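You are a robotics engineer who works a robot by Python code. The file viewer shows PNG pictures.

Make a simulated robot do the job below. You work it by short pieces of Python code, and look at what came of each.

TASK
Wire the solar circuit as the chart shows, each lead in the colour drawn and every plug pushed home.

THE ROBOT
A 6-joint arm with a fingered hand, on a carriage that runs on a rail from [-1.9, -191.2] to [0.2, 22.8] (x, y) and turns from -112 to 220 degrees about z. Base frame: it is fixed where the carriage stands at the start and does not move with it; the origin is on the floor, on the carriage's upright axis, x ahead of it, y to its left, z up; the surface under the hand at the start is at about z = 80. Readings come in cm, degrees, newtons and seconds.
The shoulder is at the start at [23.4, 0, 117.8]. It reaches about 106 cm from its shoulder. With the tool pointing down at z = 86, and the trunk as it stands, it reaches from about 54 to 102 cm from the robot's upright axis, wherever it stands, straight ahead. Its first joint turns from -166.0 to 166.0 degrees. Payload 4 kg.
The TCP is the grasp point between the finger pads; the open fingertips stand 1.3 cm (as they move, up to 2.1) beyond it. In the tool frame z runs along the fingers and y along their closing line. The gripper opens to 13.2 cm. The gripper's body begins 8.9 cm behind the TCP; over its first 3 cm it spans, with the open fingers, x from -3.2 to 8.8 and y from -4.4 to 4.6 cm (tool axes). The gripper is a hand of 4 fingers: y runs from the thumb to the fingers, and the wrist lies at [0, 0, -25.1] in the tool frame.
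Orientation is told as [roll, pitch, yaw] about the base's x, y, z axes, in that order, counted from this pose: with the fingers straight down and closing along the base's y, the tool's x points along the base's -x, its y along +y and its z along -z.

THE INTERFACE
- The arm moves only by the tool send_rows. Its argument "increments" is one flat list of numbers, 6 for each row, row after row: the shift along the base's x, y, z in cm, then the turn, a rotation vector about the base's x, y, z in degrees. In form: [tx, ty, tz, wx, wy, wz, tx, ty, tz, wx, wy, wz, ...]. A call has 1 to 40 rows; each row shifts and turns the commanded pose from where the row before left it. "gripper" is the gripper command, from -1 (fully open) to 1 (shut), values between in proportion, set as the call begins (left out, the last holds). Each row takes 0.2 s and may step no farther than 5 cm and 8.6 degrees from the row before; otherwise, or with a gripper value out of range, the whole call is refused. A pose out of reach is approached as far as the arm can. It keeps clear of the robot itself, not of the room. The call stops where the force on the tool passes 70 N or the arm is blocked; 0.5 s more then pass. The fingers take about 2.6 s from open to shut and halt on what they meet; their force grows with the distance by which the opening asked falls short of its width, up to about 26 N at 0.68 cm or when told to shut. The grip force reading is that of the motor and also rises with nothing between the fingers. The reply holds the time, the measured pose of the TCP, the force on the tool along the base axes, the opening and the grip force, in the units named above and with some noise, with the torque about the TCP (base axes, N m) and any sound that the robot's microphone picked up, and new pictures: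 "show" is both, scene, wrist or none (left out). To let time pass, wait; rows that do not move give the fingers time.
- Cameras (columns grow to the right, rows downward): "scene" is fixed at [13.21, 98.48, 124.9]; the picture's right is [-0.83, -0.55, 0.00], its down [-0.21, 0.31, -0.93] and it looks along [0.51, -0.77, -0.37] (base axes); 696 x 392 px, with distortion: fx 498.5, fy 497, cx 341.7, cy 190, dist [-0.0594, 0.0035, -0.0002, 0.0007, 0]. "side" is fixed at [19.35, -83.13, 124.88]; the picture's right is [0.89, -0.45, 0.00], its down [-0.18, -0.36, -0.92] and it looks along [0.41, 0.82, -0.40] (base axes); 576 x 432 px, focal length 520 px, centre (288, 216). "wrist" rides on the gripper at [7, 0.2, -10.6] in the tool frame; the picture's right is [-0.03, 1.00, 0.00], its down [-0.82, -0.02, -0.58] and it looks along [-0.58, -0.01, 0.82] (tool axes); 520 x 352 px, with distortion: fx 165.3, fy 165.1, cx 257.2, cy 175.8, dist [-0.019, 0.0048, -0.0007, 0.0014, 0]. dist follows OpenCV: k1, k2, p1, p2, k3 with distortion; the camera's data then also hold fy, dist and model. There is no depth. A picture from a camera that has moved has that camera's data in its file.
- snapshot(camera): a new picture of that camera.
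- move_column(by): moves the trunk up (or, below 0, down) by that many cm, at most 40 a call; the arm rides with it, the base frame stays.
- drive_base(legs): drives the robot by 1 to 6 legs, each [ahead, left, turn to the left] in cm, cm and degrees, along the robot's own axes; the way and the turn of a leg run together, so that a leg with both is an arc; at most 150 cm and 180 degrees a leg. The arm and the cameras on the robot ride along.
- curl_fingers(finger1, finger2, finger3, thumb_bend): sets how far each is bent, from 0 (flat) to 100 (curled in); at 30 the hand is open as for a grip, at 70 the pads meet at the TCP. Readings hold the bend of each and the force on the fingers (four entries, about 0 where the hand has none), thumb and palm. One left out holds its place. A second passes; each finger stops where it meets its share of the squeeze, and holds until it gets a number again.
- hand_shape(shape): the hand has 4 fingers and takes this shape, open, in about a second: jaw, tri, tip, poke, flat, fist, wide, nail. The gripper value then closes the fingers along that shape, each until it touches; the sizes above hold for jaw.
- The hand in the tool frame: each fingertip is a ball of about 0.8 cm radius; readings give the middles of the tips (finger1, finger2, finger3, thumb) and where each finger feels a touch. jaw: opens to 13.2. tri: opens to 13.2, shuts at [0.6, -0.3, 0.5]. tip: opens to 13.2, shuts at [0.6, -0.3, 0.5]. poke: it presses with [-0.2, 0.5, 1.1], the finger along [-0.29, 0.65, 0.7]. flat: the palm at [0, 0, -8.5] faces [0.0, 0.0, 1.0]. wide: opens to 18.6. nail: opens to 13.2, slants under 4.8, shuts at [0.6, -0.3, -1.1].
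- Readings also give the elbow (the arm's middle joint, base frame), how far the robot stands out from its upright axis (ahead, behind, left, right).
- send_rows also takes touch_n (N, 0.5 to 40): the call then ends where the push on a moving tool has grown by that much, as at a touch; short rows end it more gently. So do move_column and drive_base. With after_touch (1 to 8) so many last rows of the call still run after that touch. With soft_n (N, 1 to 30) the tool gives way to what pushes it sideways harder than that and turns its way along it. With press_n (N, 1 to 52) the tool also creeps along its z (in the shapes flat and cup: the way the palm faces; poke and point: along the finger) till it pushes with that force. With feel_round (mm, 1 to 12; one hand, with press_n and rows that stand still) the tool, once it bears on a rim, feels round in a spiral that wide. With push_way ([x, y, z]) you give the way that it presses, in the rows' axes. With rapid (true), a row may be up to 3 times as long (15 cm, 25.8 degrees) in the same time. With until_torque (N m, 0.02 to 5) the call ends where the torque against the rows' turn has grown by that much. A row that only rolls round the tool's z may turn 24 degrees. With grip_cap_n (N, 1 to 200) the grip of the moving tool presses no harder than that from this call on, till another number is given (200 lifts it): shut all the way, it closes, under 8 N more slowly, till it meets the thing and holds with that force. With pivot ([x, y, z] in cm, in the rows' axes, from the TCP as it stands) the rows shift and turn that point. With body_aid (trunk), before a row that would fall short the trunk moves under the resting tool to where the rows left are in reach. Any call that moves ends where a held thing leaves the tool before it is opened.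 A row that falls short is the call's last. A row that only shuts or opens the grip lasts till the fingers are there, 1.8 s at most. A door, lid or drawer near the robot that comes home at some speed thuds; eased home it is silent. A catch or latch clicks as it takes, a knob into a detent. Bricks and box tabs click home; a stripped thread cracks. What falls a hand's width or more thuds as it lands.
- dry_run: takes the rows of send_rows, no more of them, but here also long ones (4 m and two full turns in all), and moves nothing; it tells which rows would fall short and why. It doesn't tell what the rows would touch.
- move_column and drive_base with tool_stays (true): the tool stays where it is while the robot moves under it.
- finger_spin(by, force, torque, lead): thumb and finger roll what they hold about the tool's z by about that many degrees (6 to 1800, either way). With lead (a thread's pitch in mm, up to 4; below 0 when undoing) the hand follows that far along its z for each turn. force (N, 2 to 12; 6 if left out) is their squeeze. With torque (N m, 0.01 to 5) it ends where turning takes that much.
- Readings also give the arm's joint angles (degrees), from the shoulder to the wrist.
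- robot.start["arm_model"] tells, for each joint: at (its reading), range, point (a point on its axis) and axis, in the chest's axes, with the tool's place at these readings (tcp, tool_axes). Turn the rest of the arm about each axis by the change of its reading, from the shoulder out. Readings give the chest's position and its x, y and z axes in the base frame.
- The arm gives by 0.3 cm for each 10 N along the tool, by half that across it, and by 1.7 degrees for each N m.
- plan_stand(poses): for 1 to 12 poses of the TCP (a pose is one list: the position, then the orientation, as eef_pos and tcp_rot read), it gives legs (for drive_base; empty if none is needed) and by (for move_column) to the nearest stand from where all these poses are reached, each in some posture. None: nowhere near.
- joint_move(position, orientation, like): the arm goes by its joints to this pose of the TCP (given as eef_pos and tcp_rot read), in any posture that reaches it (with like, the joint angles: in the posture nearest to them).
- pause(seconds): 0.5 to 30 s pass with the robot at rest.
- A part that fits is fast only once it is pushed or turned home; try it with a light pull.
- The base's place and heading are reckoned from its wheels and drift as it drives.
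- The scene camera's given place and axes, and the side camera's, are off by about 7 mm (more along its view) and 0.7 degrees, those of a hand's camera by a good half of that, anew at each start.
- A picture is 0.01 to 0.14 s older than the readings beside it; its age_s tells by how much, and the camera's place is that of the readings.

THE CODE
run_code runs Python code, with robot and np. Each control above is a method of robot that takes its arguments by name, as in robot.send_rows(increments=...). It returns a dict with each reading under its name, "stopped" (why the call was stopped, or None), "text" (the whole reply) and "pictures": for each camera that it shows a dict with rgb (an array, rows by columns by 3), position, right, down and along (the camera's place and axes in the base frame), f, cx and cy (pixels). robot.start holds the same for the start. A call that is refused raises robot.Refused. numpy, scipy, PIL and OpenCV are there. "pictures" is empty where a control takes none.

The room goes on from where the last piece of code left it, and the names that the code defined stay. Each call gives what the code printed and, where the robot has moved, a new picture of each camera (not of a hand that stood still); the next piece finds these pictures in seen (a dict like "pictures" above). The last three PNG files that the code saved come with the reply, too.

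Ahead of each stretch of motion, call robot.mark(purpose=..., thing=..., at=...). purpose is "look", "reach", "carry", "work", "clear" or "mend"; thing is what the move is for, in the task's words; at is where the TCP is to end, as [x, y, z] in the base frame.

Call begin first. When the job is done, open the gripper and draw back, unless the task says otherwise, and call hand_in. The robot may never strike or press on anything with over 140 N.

Request:
begin()

```text
The code runs in /workdir/runs/start0.
time: 0.0
eef_pos: [67.85, -26.99, 105.11]
tcp_rot: [0.0, 0.0, 0.1]
contact_force: [0.0, -0.4, 0.0]
torque: [-0.01, -0.06, 0.01]
width: 13.2
grip_force: 0.1
shape: jaw
bend: [30.0, 30.0, 30.0, 30.0]
finger forces: [0.0, 0.1, 0.0, 0.0, 0.0, 0.0]
fingertips: [[1.78, 7.34, 0.46], [-1.83, 7.4, 0.51], [-1.78, -7.39, 0.49], [1.86, -7.41, 0.46]]
joint angles: [31.2, 26.5, 0.0, 108.3, 0.0, 45.2, -121.2]
elbow: [42.49, -11.49, 154.03]
trunk travel left (down, up): [-49.3, 13.5]
robot x, y, heading: [-0.08, 0.04, -0.1]
stands out: [74.2, 30.0, 45.9, 214.3]
chest position: [23.29, -0.09, 117.78]
chest axes: [[1.0, 0.0, 0.0], [0.0, 1.0, 0.0], [0.0, 0.0, 1.0]]
at 0 s; pictures: scene, wrist, side
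```

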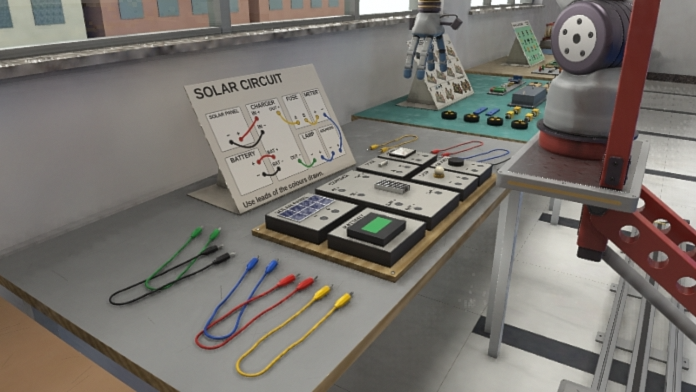

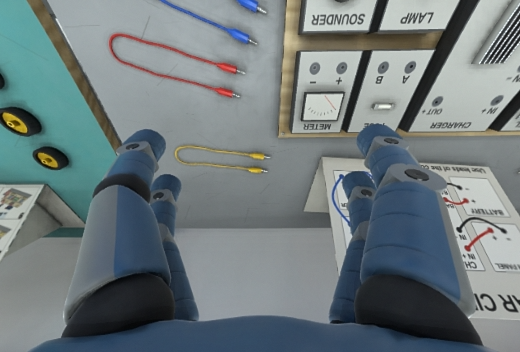

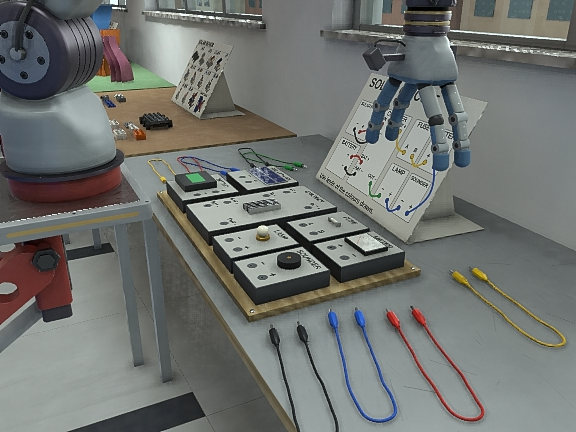

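```python
import cv2, pickle, json
from PIL import Image
print(robot.start.keys())
print(robot.start['arm_model'])
P0=robot.start['pictures']
for k,v in P0.items():
    print(k,{a:(b if a!='rgb' else b.shape) for a,b in v.items()})
def crop(pic,x0,y0,x1,y1,s,name):
    im=pic['rgb'] if isinstance(pic,dict) else pic
    c=im[y0:y1,x0:x1]
    c=cv2.resize(c,None,fx=s,fy=s,interpolation=cv2.INTER_CUBIC)
    Image.fromarray(c).save(name)
crop(P0['scene'],180,55,370,220,6,'a.png')
crop(P0['scene'],240,125,520,290,4.5,'b.png')
crop(P0['side'],140,140,430,325,4.5,'c.png')
```

```text
dict_keys(['stopped', 'text', 'time', 'eef_pos', 'tcp_rot', 'contact_force', 'torque', 'width', 'grip_force', 'shape', 'bend', 'finger forces', 'fingertips', 'joint angles', 'elbow', 'trunk travel left (down, up)', 'robot x, y, heading', 'stands out', 'chest position', 'chest axes', 'pictures', 'arm_model'])
{'at': [31.21, 26.53, 0.0, 108.3, -0.01, 45.17, -121.21], 'range': [[-164.0, 164.0], [-84.0, 118.0], [0.0, 0.0], [2.0, 147.0], [-164.0, 164.0], [-115.0, 115.0], [-172.0, 172.0]], 'point': [[0.0, 0.0, -16.25], [0.0, 0.0, 0.0], [4.86, -2.94, 11.38], [19.26, -11.67, 36.15], [28.97, -17.55, 30.51], [44.48, -26.95, 12.48], [44.48, -26.95, 5.48]], 'axis': [[0.0, 0.0, -1.0], [0.5182, 0.8553, 0.0], [0.0, 0.0, 0.0], [0.5182, 0.8553, 0.0], [0.6066, -0.3675, -0.705], [0.5181, 0.8553, -0.0001], [0.0, -0.0001, -1.0]], 'slides': [False, False, False, False, False, False, False], 'tcp': [44.48, -26.95, -12.65], 'tool_axes': [[-1.0, -0.0001, 0.0], [-0.0001, 1.0, -0.0001], [0.0, -0.0001, -1.0]]}
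scene {'position': array([ 13.21,  98.48, 124.9 ]), 'right': array([-0.8326, -0.5538,  0.    ]), 'down': array([-0.2076,  0.3122, -0.9271]), 'along': array([ 0.5134, -0.7719, -0.3749]), 'f': 498.5, 'cx': 341.7, 'cy': 190.0, 'fy': 497.0, 'dist': array([-0.0594,  0.0035, -0.0002,  0.0007,  0.    ]), 'model': 'radial', 'age_s': 0.119, 'rgb': (392, 696, 3)}
wrist {'position': array([ 60.85, -26.69, 115.75]), 'right': array([2.570e-02, 9.997e-01, 3.000e-04]), 'down': array([ 0.8164, -0.0211,  0.5772]), 'along': array([ 0.577 , -0.0146, -0.8166]), 'f': 165.3, 'cx': 257.2, 'cy': 175.8, 'fy': 165.1, 'dist': array([-0.019 ,  0.0048, -0.0007,  0.0014,  0.    ]), 'model': 'radial', 'age_s': 0.017, 'rgb': (352, 520, 3)}
side {'position': array([ 19.35, -83.13, 124.88]), 'right': array([ 0.8947, -0.4467,  0.    ]), 'down': array([-0.1791, -0.3587, -0.9161]), 'along': array([ 0.4093,  0.8196, -0.4009]), 'f': 520.0, 'cx': 288.0, 'cy': 216.0, 'age_s': 0.118, 'rgb': (432, 576, 3)}
at 0 s; pictures: a.png, b.png, c.png
```

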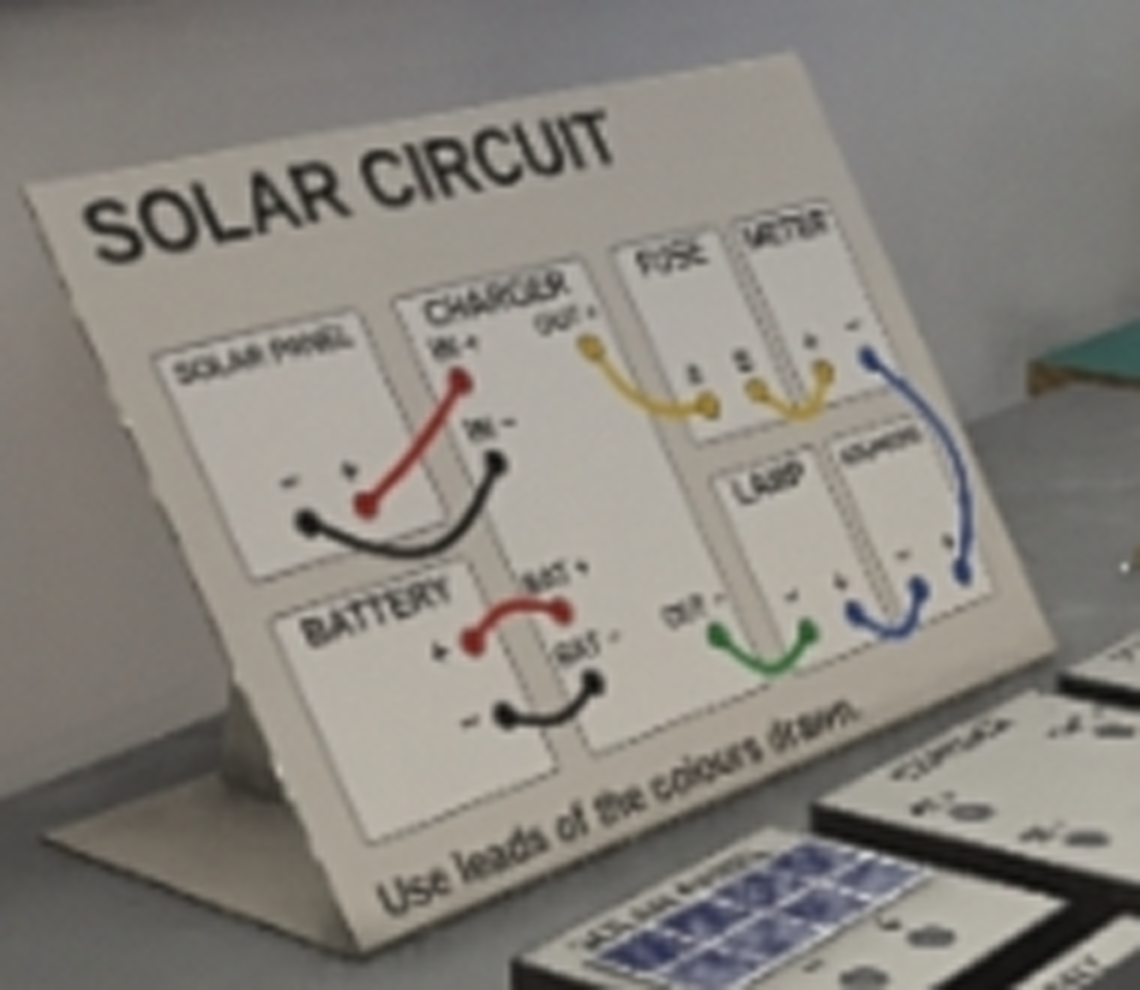

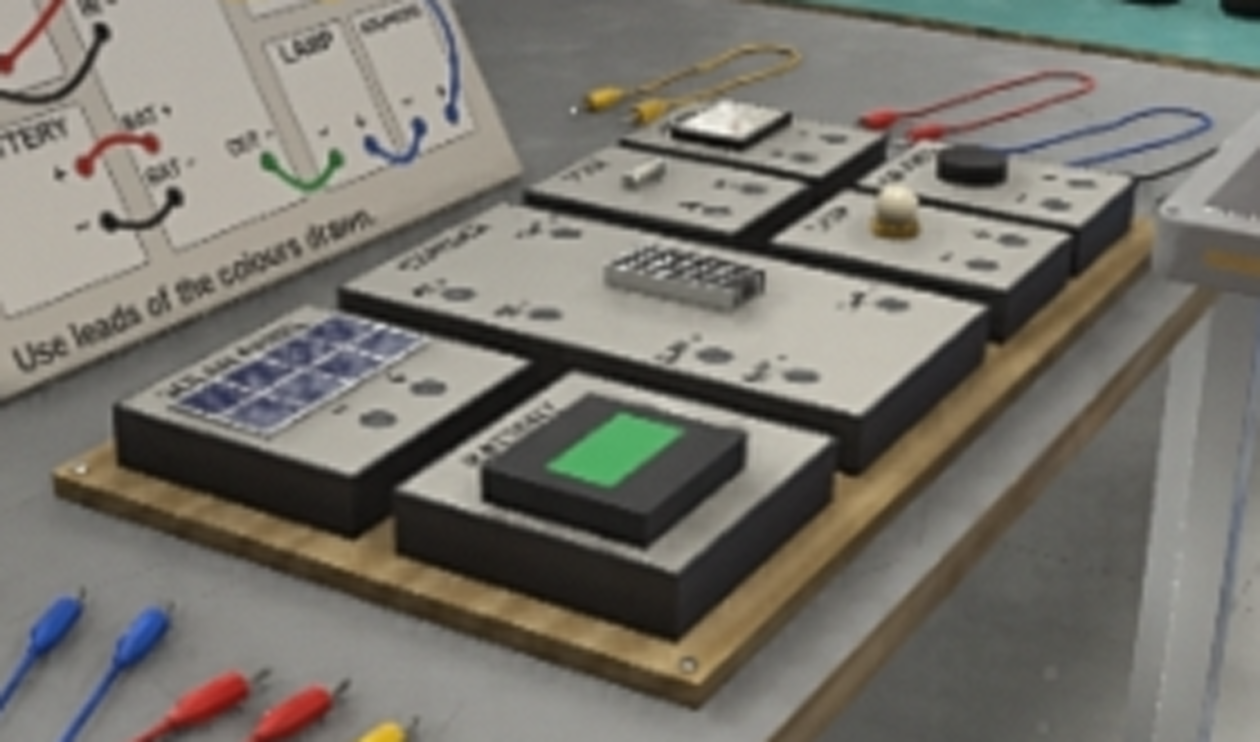

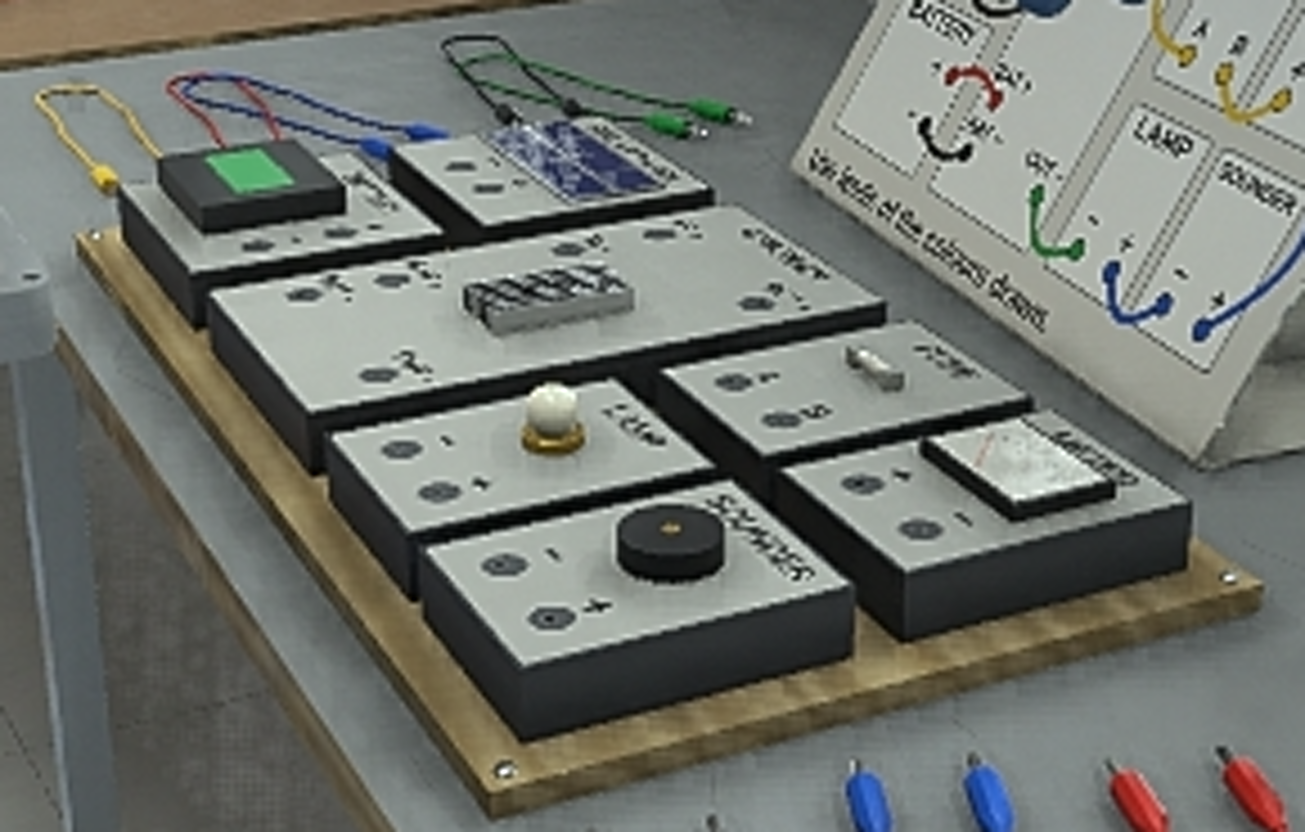

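```python
import time
def snap(cam,n=1):
    acc=None;pos=[]
    for i in range(n):
        r=robot.snapshot(camera=cam)
        p=r['pictures'][cam]
        acc=p['rgb'].astype(np.float32) if acc is None else acc+p['rgb']
        pos.append(p['position'])
    q=dict(p); q['rgbf']=acc/n; q['rgb']=np.clip(acc/n+0.5,0,255).astype(np.uint8)
    q['r']={k:v for k,v in r.items() if k!='pictures'}
    return q
t=time.time()
S0=snap('scene',8); D0=snap('side',8); W0=snap('wrist',8)
print(time.time()-t, W0['r']['text'])
crop(W0,0,0,520,352,3,'a.png')
crop(S0,90,210,380,390,4.5,'b.png')
crop(D0,240,250,576,432,4,'c.png')
```

```text
13.94356369972229 taken
at 0 s; pictures: a.png, b.png, c.png
```

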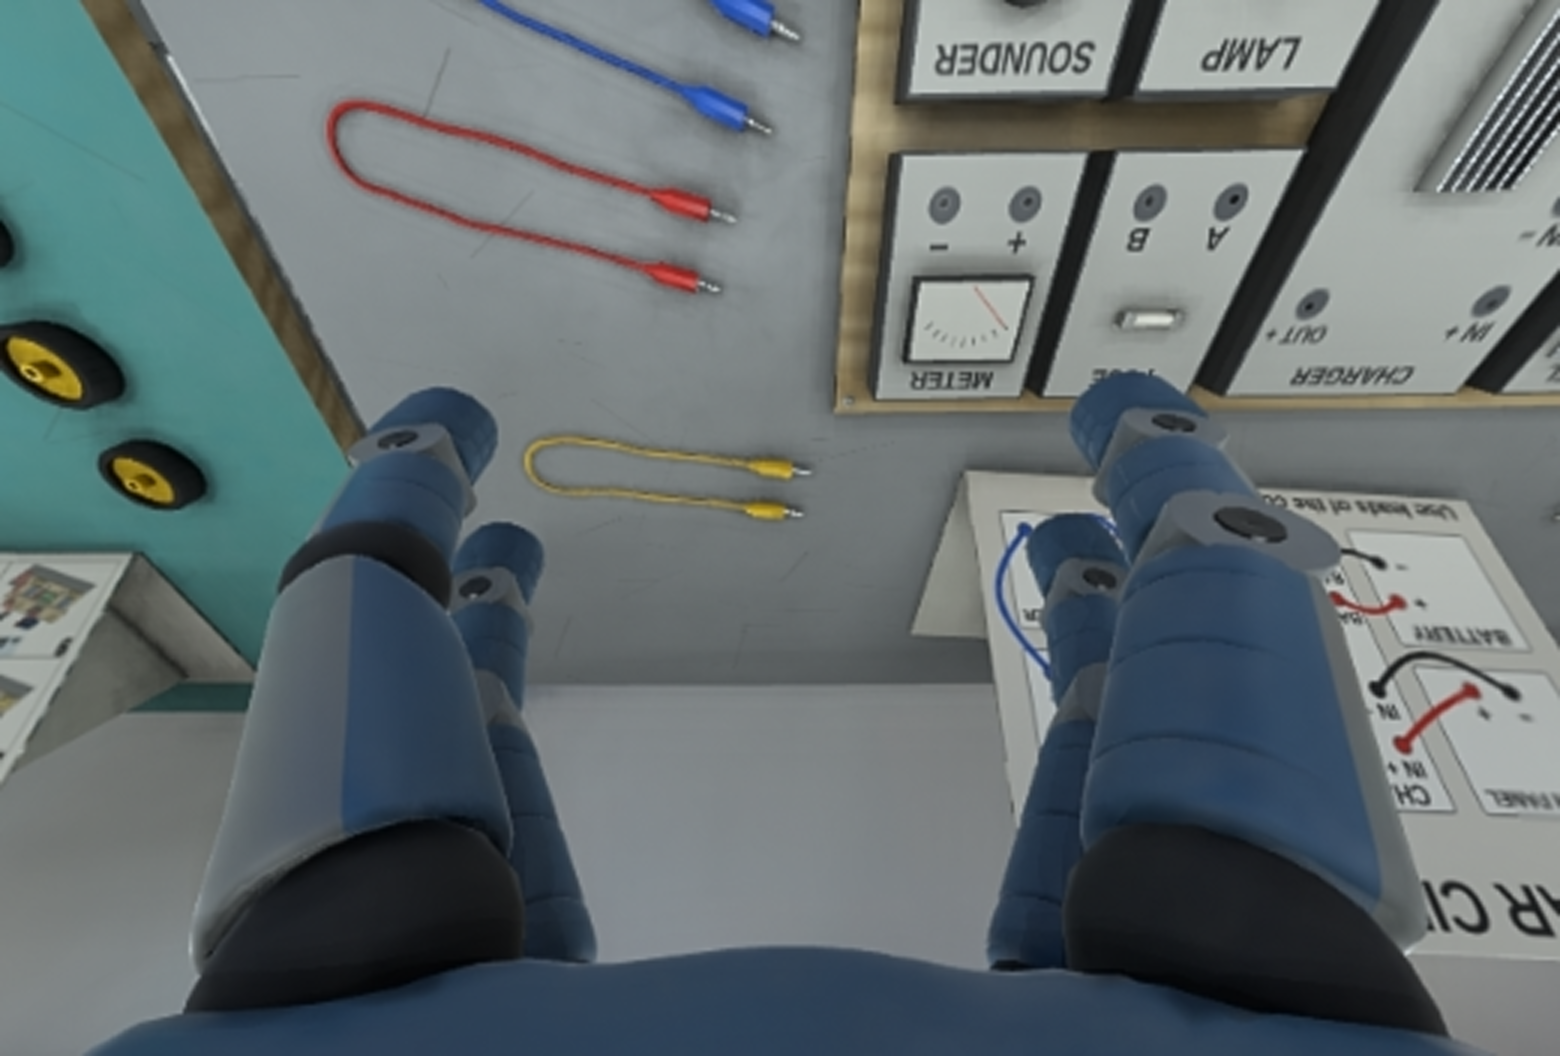

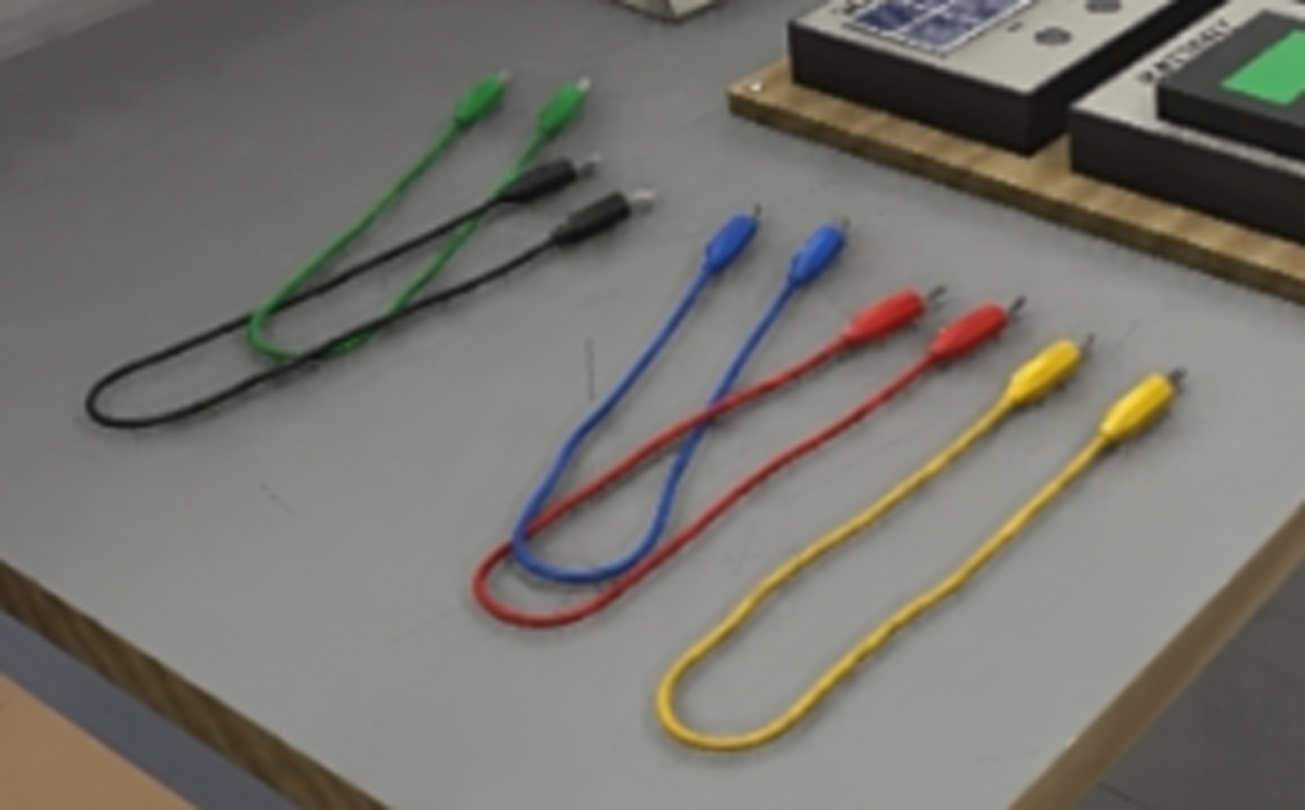

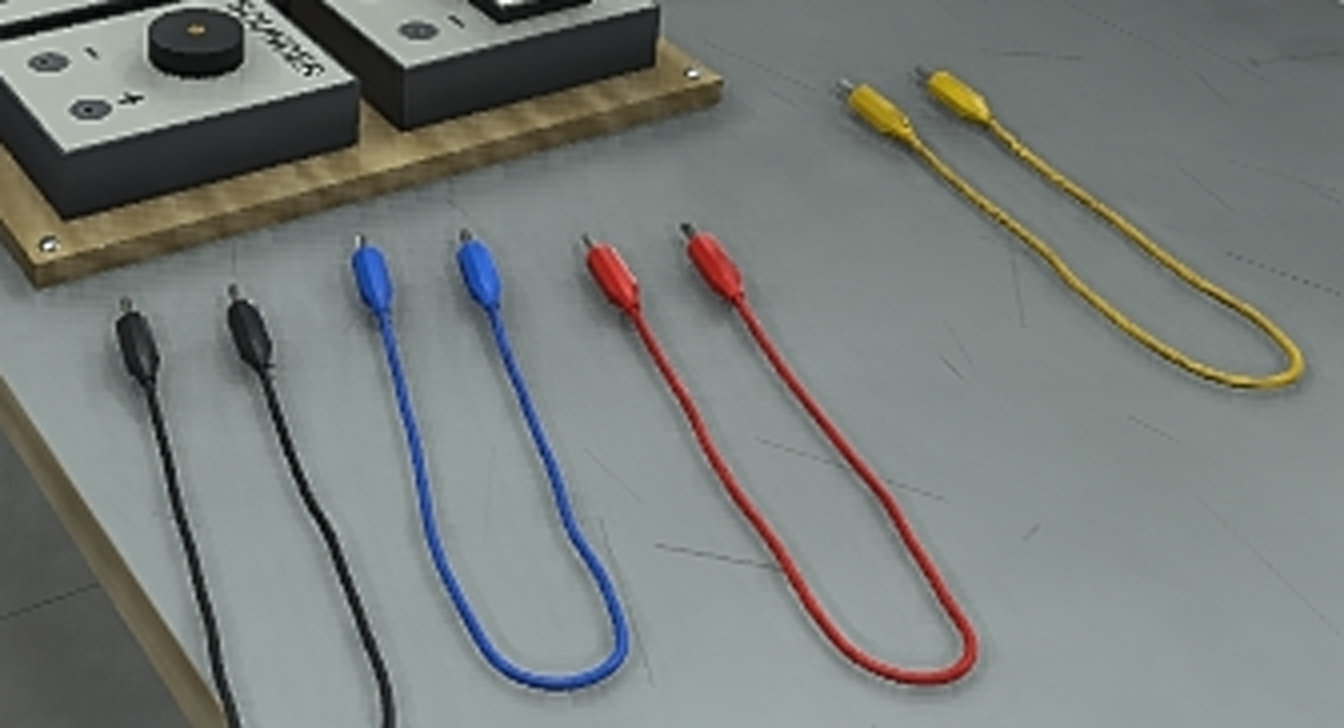

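```python
from scipy.spatial.transform import Rotation as Rot
from scipy.optimize import least_squares
np.set_printoptions(precision=2,suppress=True,linewidth=160)
def camR(p):
    M=np.array([p['right'],p['down'],p['along']],float)
    u,s,vt=np.linalg.svd(M); return u@vt   # rows = cam axes in base
def camK(p):
    return np.array([[p['f'],0,p['cx']],[0,p.get('fy',p['f']),p['cy']],[0,0,1.]]), np.array(p.get('dist',np.zeros(5)),float)
def proj(p,X):
    X=np.atleast_2d(np.array(X,float)); c=(X-p['position'])@camR(p).T
    K,d=camK(p); x=c[:,0]/c[:,2]; y=c[:,1]/c[:,2]; r2=x*x+y*y
    k=1+d[0]*r2+d[1]*r2**2+d[4]*r2**3
    xd=x*k+2*d[2]*x*y+d[3]*(r2+2*x*x); yd=y*k+d[2]*(r2+2*y*y)+2*d[3]*x*y
    return np.c_[K[0,0]*xd+K[0,2],K[1,1]*yd+K[1,2]]
def ray(p,uv):
    K,d=camK(p); uv=np.atleast_2d(np.array(uv,float))
    n=cv2.undistortPointsIter(uv.reshape(-1,1,2),K,d,None,None,(cv2.TERM_CRITERIA_COUNT|cv2.TERM_CRITERIA_EPS,100,1e-10)).reshape(-1,2)
    v=np.c_[n,np.ones(len(n))]@camR(p); return v/np.linalg.norm(v,axis=1,keepdims=True)
def onz(p,uv,z):
    v=ray(p,uv); t=(z-p['position'][2])/v[:,2]; return p['position']+v*t[:,None]
def tri(obs):
    A=np.zeros((3,3));b=np.zeros(3)
    for p,uv in obs:
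        v=ray(p,uv)[0]; M=np.eye(3)-np.outer(v,v); A+=M; b+=M@p['position']
    X=np.linalg.solve(A,b); return X,[proj(p,X)[0]-np.array(uv) for p,uv in obs]
def uncrop(x0,y0,s,pts): 
    return (np.array(pts,float)+0.5)/s-0.5+np.array([x0,y0])
crop(S0,245,135,385,255,9,'a.png')
crop(S0,360,135,505,255,9,'b.png')
crop(D0,150,155,425,322,5.5,'c.png')
```

```text
at 0 s; pictures: a.png, b.png, c.png
```

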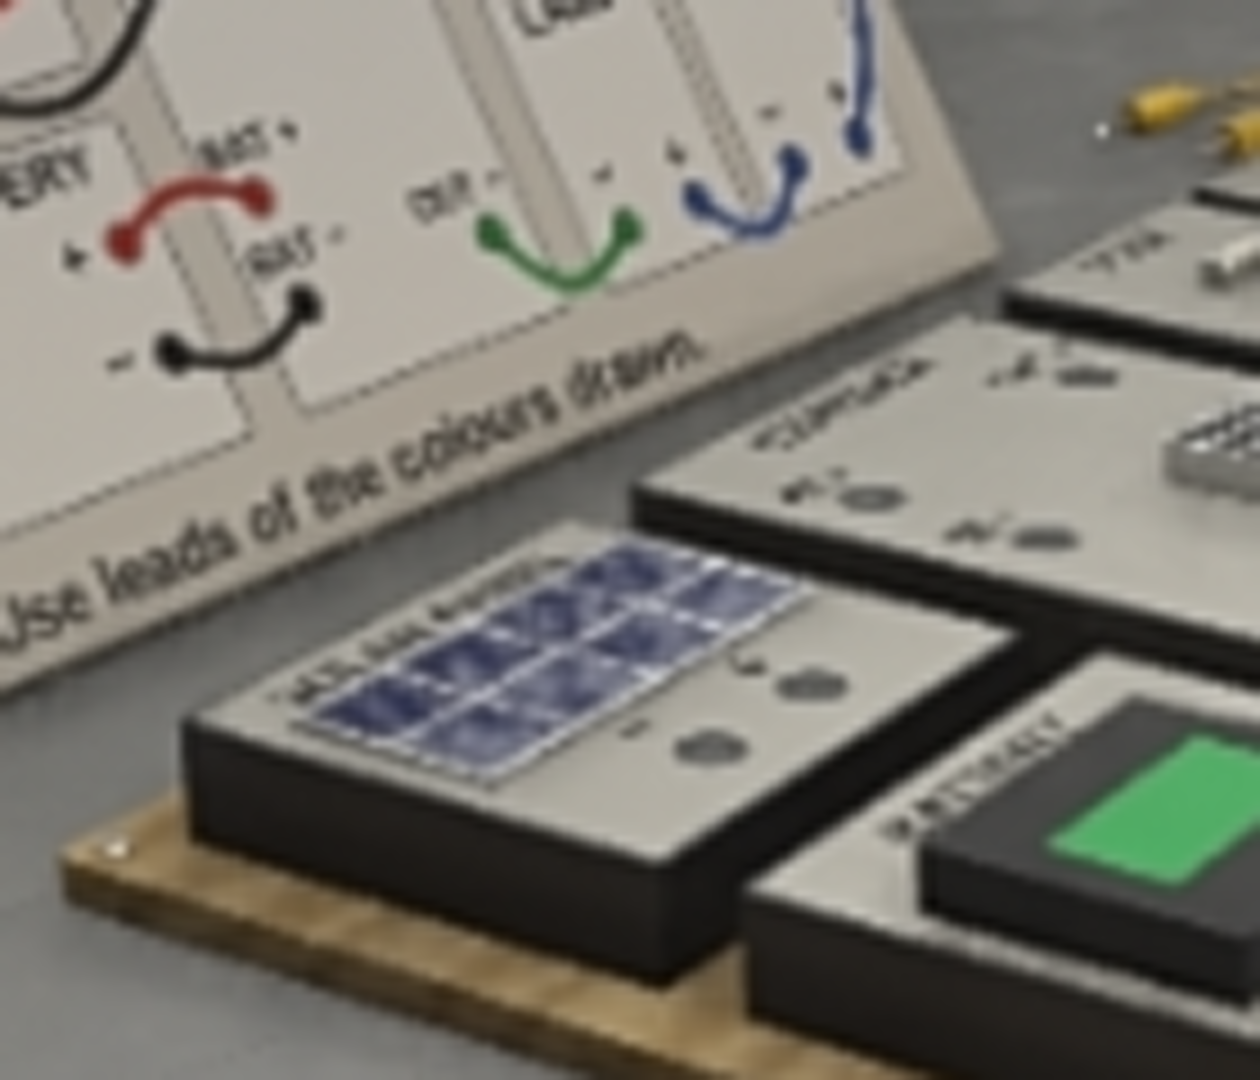

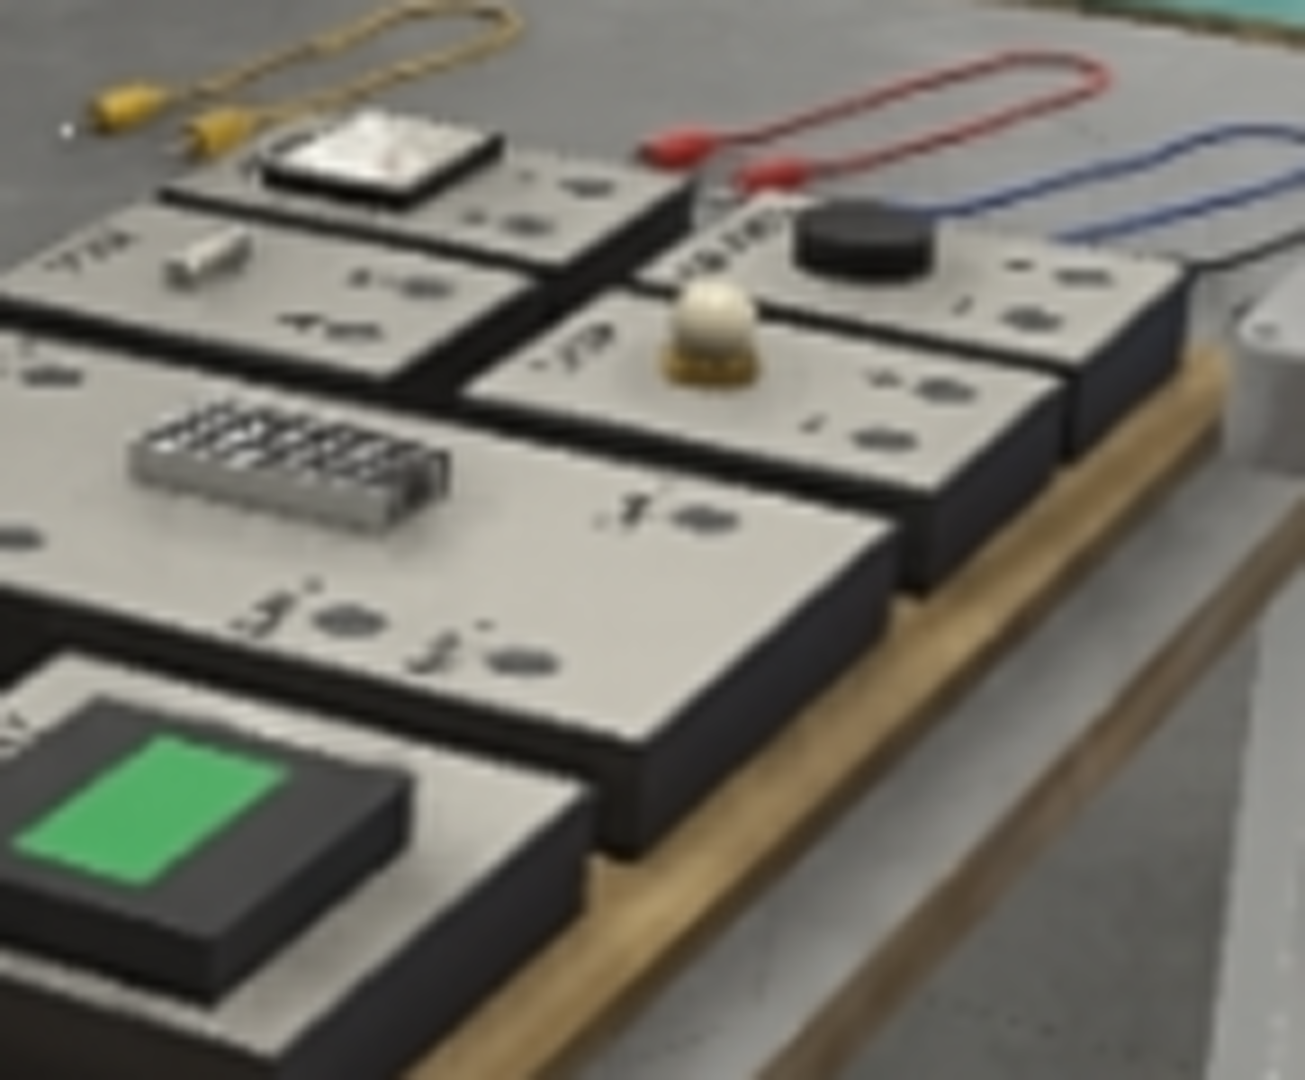

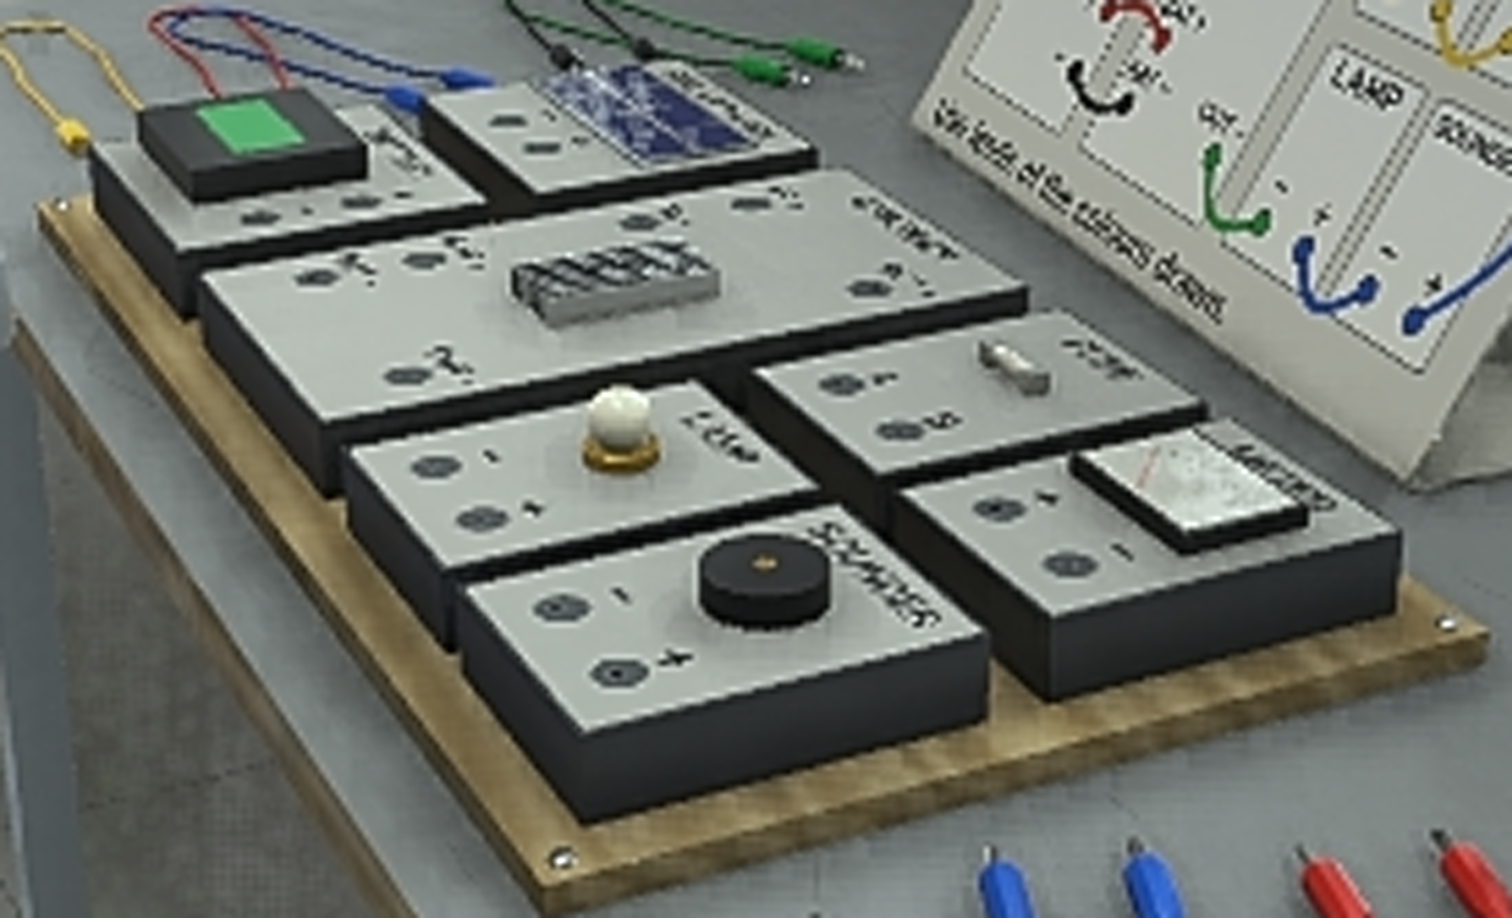

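```python
A=lambda p: uncrop(245,135,9,p); B=lambda p: uncrop(360,135,9,p); C=lambda p: uncrop(150,155,5.5,p); Wc=lambda p: uncrop(0,0,3,p)
obsS={'sol-':A((712,748)),'sol+':A((812,686)),'in+':A((873,497)),'in-':A((1046,539)),'out+':A((1087,376)),
'cbat+':B((349,621)),'cbat-':B((524,662)),'out-':B((705,518)),'lamp-':B((884,439)),'lamp+':B((946,390)),'snd-':B((1031,320)),'snd+':B((1084,276)),
'fA':B((356,331)),'fB':B((425,288)),'m+':B((526,225)),'m-':B((588,187))}
obsD={'sol-':C((508,121)),'sol+':C((543,148)),'in+':C((752,204)),'in-':C((641,222)),'out+':C((868,288)),'cbat+':C((423,260)),'cbat-':C((317,278)),'out-':C((406,376)),
'lamp-':C((436,466)),'lamp+':C((482,518)),'snd-':C((561,608)),'snd+':C((619,673)),'fA':C((841,384)),'fB':C((899,430)),'m+':C((999,509)),'m-':C((1070,564)),'bat+':C((360,202)),'bat-':C((260,218))}
obsW={'m-':Wc((944,204)),'m+':Wc((1025,203)),'fB':Wc((1150,202)),'fA':Wc((1231,201)),'out+':Wc((1312,303)),'in+':Wc((1491,301))}
for k in obsS:
    o=[(S0,obsS[k]),(D0,obsD[k])]
    X,e=tri(o); s=f'{k} {X} {np.array(e).ravel()}'
    if k in obsW:
        X,e=tri([(W0,obsW[k]),(D0,obsD[k])]); s+=f' | {X} {np.array(e).ravel()}'
    print(s)
```

```text
sol- [63.22 28.65 83.72] [ 2.47  3.65  1.97 -2.86]
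sol+ [63.29 24.79 83.7 ] [ 2.4   3.54  2.03 -2.94]
in+ [68.35 14.84 83.68] [ 2.04  3.24  2.   -3.13] | [68.35 16.99 82.65] [-6.3   1.86 -2.19 -1.88]
in- [63.41 14.85 83.73] [ 2.22  3.25  2.17 -3.11]
out+ [68.33  4.85 83.7 ] [ 1.95  3.07  2.21 -3.41] | [68.14  6.29 82.68] [-3.53  1.64 -1.94 -1.12]
cbat+ [54.29 14.88 83.77] [ 3.    3.64  2.88 -3.43]
cbat- [49.98 14.74 83.82] [ 3.22  3.52  3.08 -3.29]
out- [49.97  4.74 83.82] [ 3.21  3.43  3.55 -3.78]
lamp- [48.34 -2.61 83.84] [ 3.13  3.14  3.83 -3.91]
lamp+ [48.31 -6.81 83.85] [ 3.03  3.01  3.95 -4.03]
snd- [ 48.33 -13.26  83.82] [ 3.01  2.95  4.31 -4.41]
snd+ [ 48.34 -17.54  83.83] [ 2.98  2.88  4.54 -4.65]
fA [63.3  -2.52 83.73] [ 2.09  2.99  2.61 -3.68] | [62.68 -1.71 83.  ] [-3.73  2.41 -2.23 -1.22]
fB [63.34 -6.67 83.71] [ 2.08  2.95  2.76 -3.87] | [62.6  -6.14 83.04] [-2.89  2.22 -2.12 -0.95]
m+ [ 63.4  -13.19  83.69] [ 2.05  2.89  2.99 -4.19] | [ 62.48 -13.03  83.12] [-2.05  2.05 -2.05 -0.64]
m- [ 63.43 -17.4   83.69] [ 1.98  2.79  3.08 -4.3 ] | [ 62.4  -17.49  83.23] [-1.54  1.84 -1.9  -0.43]
at 0 s; pictures: none, as the robot has not moved
```

```python
crop(W0,200,0,290,110,11,'a.png')
crop(D0,340,0,500,200,6,'b.png')
crop(S0,380,0,480,110,9,'c.png')
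```

```text
at 0 s; pictures: a.png, b.png, c.png
```

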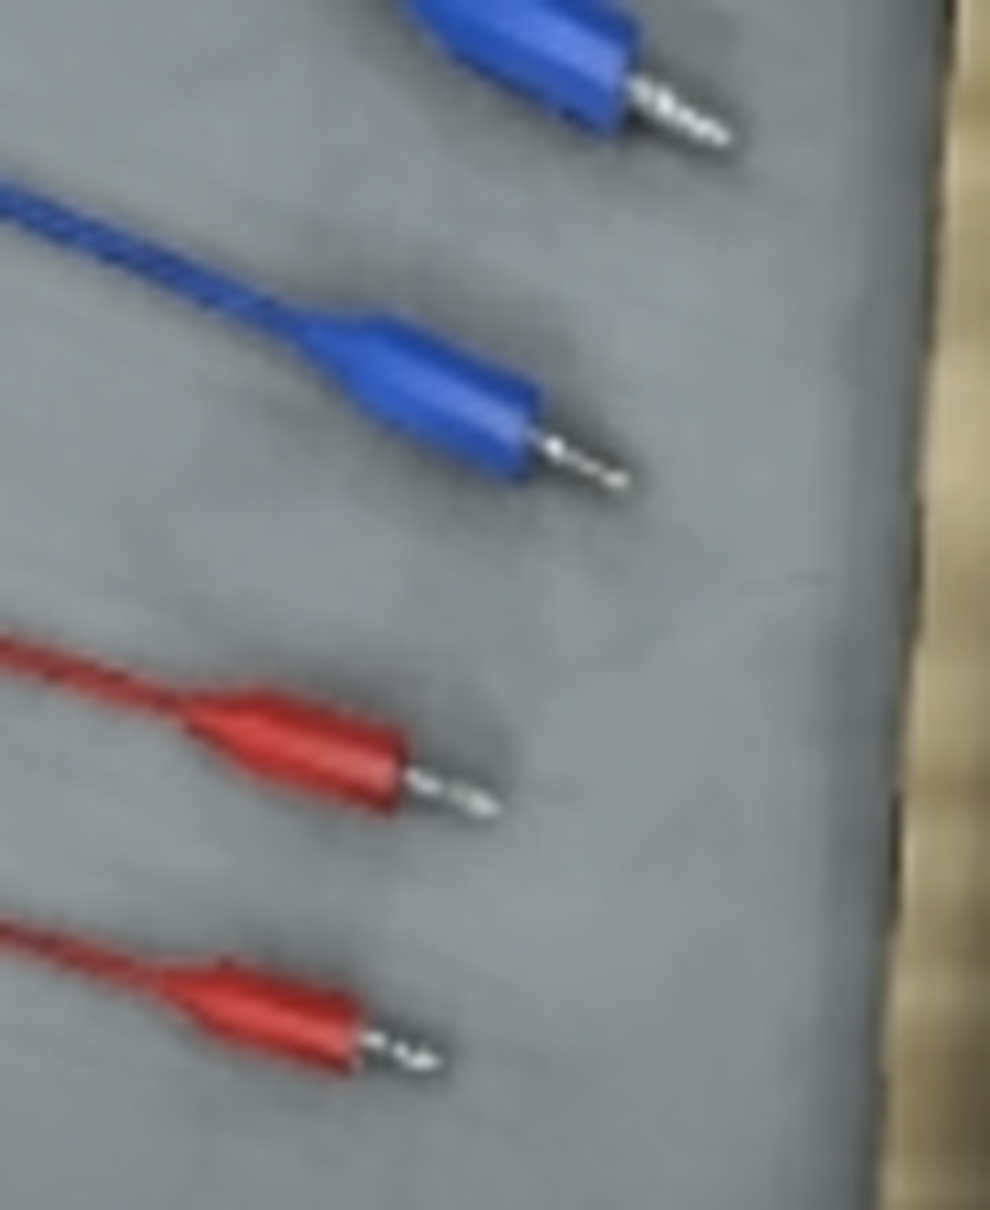

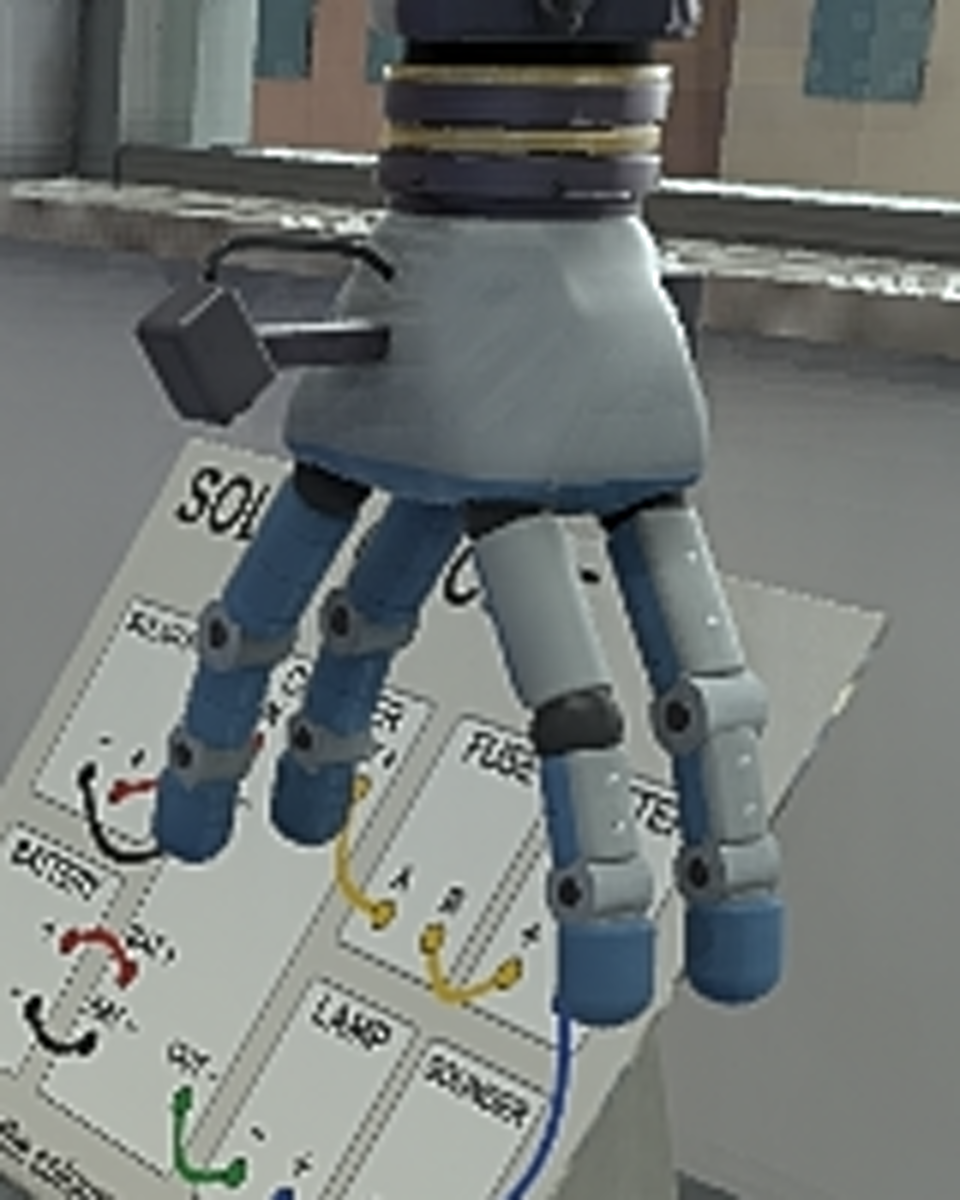

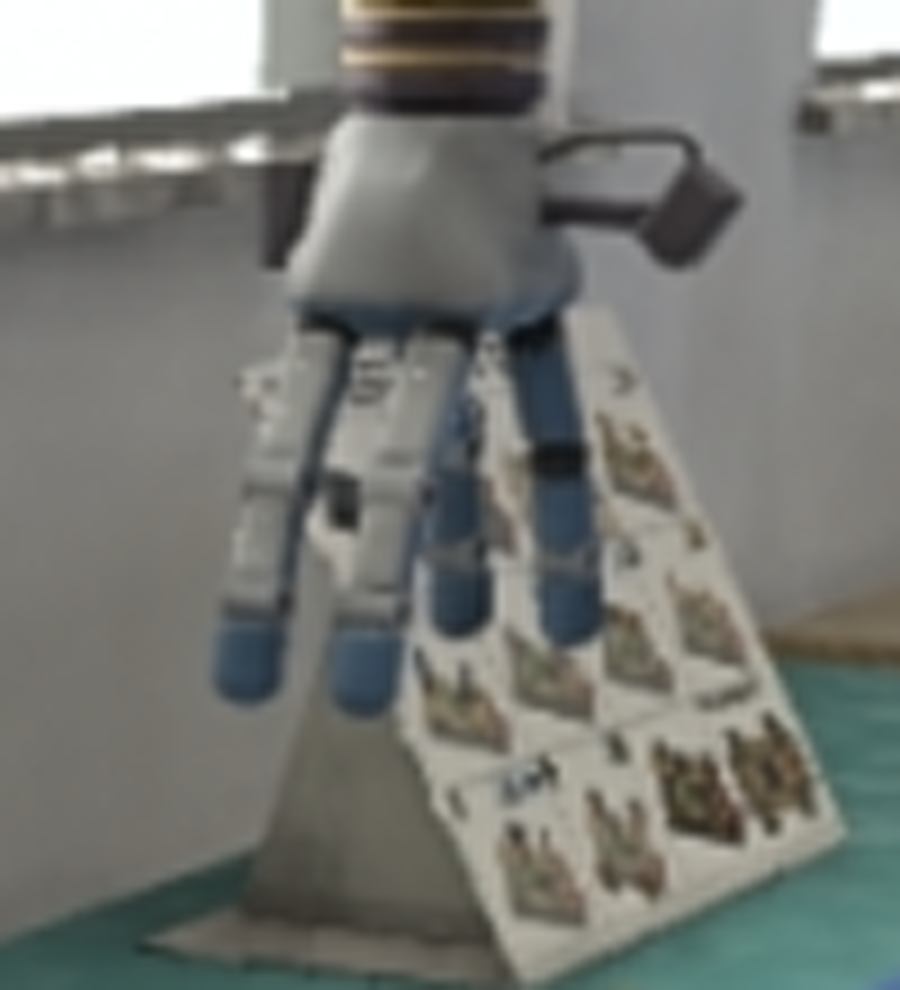

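```python
R0=np.diag([-1.,1,-1])
def rpy2R(rpy): return Rot.from_euler('xyz',rpy,degrees=True).as_matrix()@R0
def R2rpy(R): return Rot.from_matrix(R@R0.T).as_euler('xyz',degrees=True)
st=robot.start
Tp=np.array(st['eef_pos']); TR=rpy2R(st['tcp_rot'])
tipsT=np.array([[1.8,7.4,.5],[-1.8,7.4,.5],[-1.8,-7.4,.5],[1.8,-7.4,.5]])
tipsB=Tp+tipsT@TR.T
tipD=uncrop(340,0,6,[(192,823),(309,806),(734,957),(606,980)])
tipS=uncrop(380,0,9,[(362,685),(246,675),(461,609),(569,615)])
print(proj(D0,tipsB)-tipD, proj(S0,tipsB)-tipS)
E=lambda p: uncrop(240,250,4,p); F=lambda p: uncrop(90,210,4.5,p); G=lambda p: uncrop(200,0,11,p)
# further points: name -> {cam:uv}, plane id
pts={}
for k in obsD:
    d={'D':obsD[k]}
    if k in obsS: d['S']=obsS[k]
    if k in obsW: d['W']=obsW[k]
    pts[k]=(d,'top')
pts['scrFR']=({'D':C((1447,623)),'W':Wc((849,401))},'scr')
pts['scrNL']=({'D':C((62,205)),'S':uncrop(240,125,4.5,(688,665))},'scr')
pts['redR1']=({'D':E((612,272)),'W':G((320,757)),'S':B((772,176))},'plug')
pts['redR2']=({'D':E((713,261)),'W':G((283,1017)),'S':B((678,148))},'plug')
pts['bluR2']=({'D':E((478,266)),'W':G((447,397))},'plug')
pts['yelR1']=({'D':E((877,109)),'W':Wc((774,469)),'S':B((215,132))},'plug')
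pts['yelR2']=({'D':E((954,94)),'W':Wc((768,511)),'S':B((125,107))},'plug')
pts['grn1']=({'D':C((814,51)),'S':F((483,100))},'plug')
pts['grn2']=({'D':C((761,70)),'S':F((562,110))},'plug')
pts['bluL1']=({'D':C((468,80)),'S':F((733,240))},'plug')
pts['chartBR']=({'D':C((1412,487)),'W':Wc((967,472)),'S':A((1002,255))},None)
pts['mFR']=({'D':C((1400,531)),'W':Wc((877,397))},'top')
pts['mNR']=({'D':C((1052,614)),'W':Wc((903,155))},'top')
pts['sndFR']=({'D':C((988,629)),'W':Wc((912,88))},'top')
pts['chNR']=({'D':C((325,421)),'S':B((897,520))},'top')
pts['chNL']=({'D':C((201,270)),'S':B((640,740))},'top')
def adj(p,d):
    q=dict(p); Rm=camR(p)@Rot.from_rotvec(np.radians(d[3:6])).as_matrix().T
    q['position']=p['position']+d[:3]; q['right'],q['down'],q['along']=Rm; return q
names=list(pts)
X0=[]
for k in names:
    d,pl=pts[k]; X0.append(onz(D0,d['D'],{'top':83.5,'scr':81,'plug':80.6,None:80}[pl])[0])
def resid(x):
    cams={'S':adj(S0,x[:6]),'D':adj(D0,x[6:12]),'W':adj(W0,x[12:18])}
    zs={'top':x[18],'scr':x[19],'plug':x[20]}; X=x[21:].reshape(-1,3)
    r=[x[:3]/0.6,x[3:6]/0.6,x[6:9]/.6,x[9:12]/.6,x[12:15]/.35,x[15:18]/.4]
    for k,Xk in zip(names,X):
        d,pl=pts[k]
        for c,uv in d.items(): r.append((proj(cams[c],Xk)[0]-uv)/(0.3 if pl=='top' else 0.7))
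        if pl: r.append([(Xk[2]-zs[pl])/0.03])
    r.append(((proj(cams['D'],tipsB)-tipD)/0.8).ravel()); r.append(((proj(cams['S'],tipsB)-tipS)/0.6).ravel())
    return np.concatenate(r)
sol=least_squares(resid,np.r_[np.zeros(18),83.5,81,80.6,np.ravel(X0)],loss='soft_l1')
x=sol.x; print(x[:18].reshape(3,6),x[18:21],sol.cost, np.abs(sol.fun).max())
dS,dD,dW=x[:6],x[6:12],x[12:18]
XX=dict(zip(names,x[21:].reshape(-1,3)))
for k in names: print(k,XX[k])
cov=np.linalg.inv(sol.jac.T@sol.jac); print(np.sqrt(np.diag(cov))[:30])
```

```text
[[ 4.18 -3.24]
 [ 3.79 -3.06]
 [ 2.06 -3.09]
 [ 2.36 -3.24]] [[6.34 0.27]
 [6.37 0.1 ]
 [5.65 0.61]
 [5.71 1.05]]
[[-0.15 -0.07  0.02  0.2  -0.35 -0.67]
 [ 0.26  0.49 -0.4   0.32 -0.46 -0.34]
 [ 0.84 -0.32 -0.91 -0.28 -0.01  0.06]] [84.16 81.16 80.72] 24.261657722666484 6.227164766372843
sol- [63.38 27.7  84.16]
sol+ [63.39 23.84 84.15]
in+ [68.28 13.86 84.16]
in- [63.38 13.87 84.16]
out+ [68.15  3.78 84.16]
cbat+ [54.31 14.03 84.15]
cbat- [50.02 13.97 84.15]
out- [49.89  3.97 84.15]
lamp- [48.18 -3.33 84.15]
lamp+ [48.11 -7.51 84.16]
snd- [ 48.04 -13.95  84.15]
snd+ [ 47.99 -18.19  84.15]
fA [63.05 -3.44 84.16]
fB [63.02 -7.61 84.15]
m+ [ 62.95 -14.09  84.15]
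m- [ 62.92 -18.28  84.16]
bat+ [54.21 20.99 84.16]
bat- [50.05 21.01 84.16]
scrFR [ 74.6  -22.11  81.16]
scrNL [45.15 33.98 81.16]
redR1 [ 62.71 -32.18  80.72]
redR2 [ 66.46 -33.28  80.72]
bluR2 [ 58.42 -29.77  80.72]
yelR1 [ 80.14 -27.44  80.71]
yelR2 [ 83.97 -28.    80.72]
grn1 [85.18 40.47 80.72]
grn2 [81.53 39.22 80.71]
bluL1 [67.58 43.59 80.72]
chartBR [ 80.87 -12.57  80.42]
mFR [ 73.29 -20.86  84.15]
mNR [ 60.79 -20.68  84.15]
sndFR [ 58.29 -20.58  84.17]
chNR [46.05  1.53 84.15]
chNL [46.23 16.41 84.16]
[0.49 0.53 0.34 0.12 0.15 0.2  0.36 0.29 0.22 0.1  0.16 0.23 0.21 0.16 0.17 0.24 0.35 0.22 0.11 0.16 0.13 0.22 0.29 0.11 0.2  0.28 0.11 0.17 0.24 0.11]
at 0 s; pictures: none, as the robot has not moved
```

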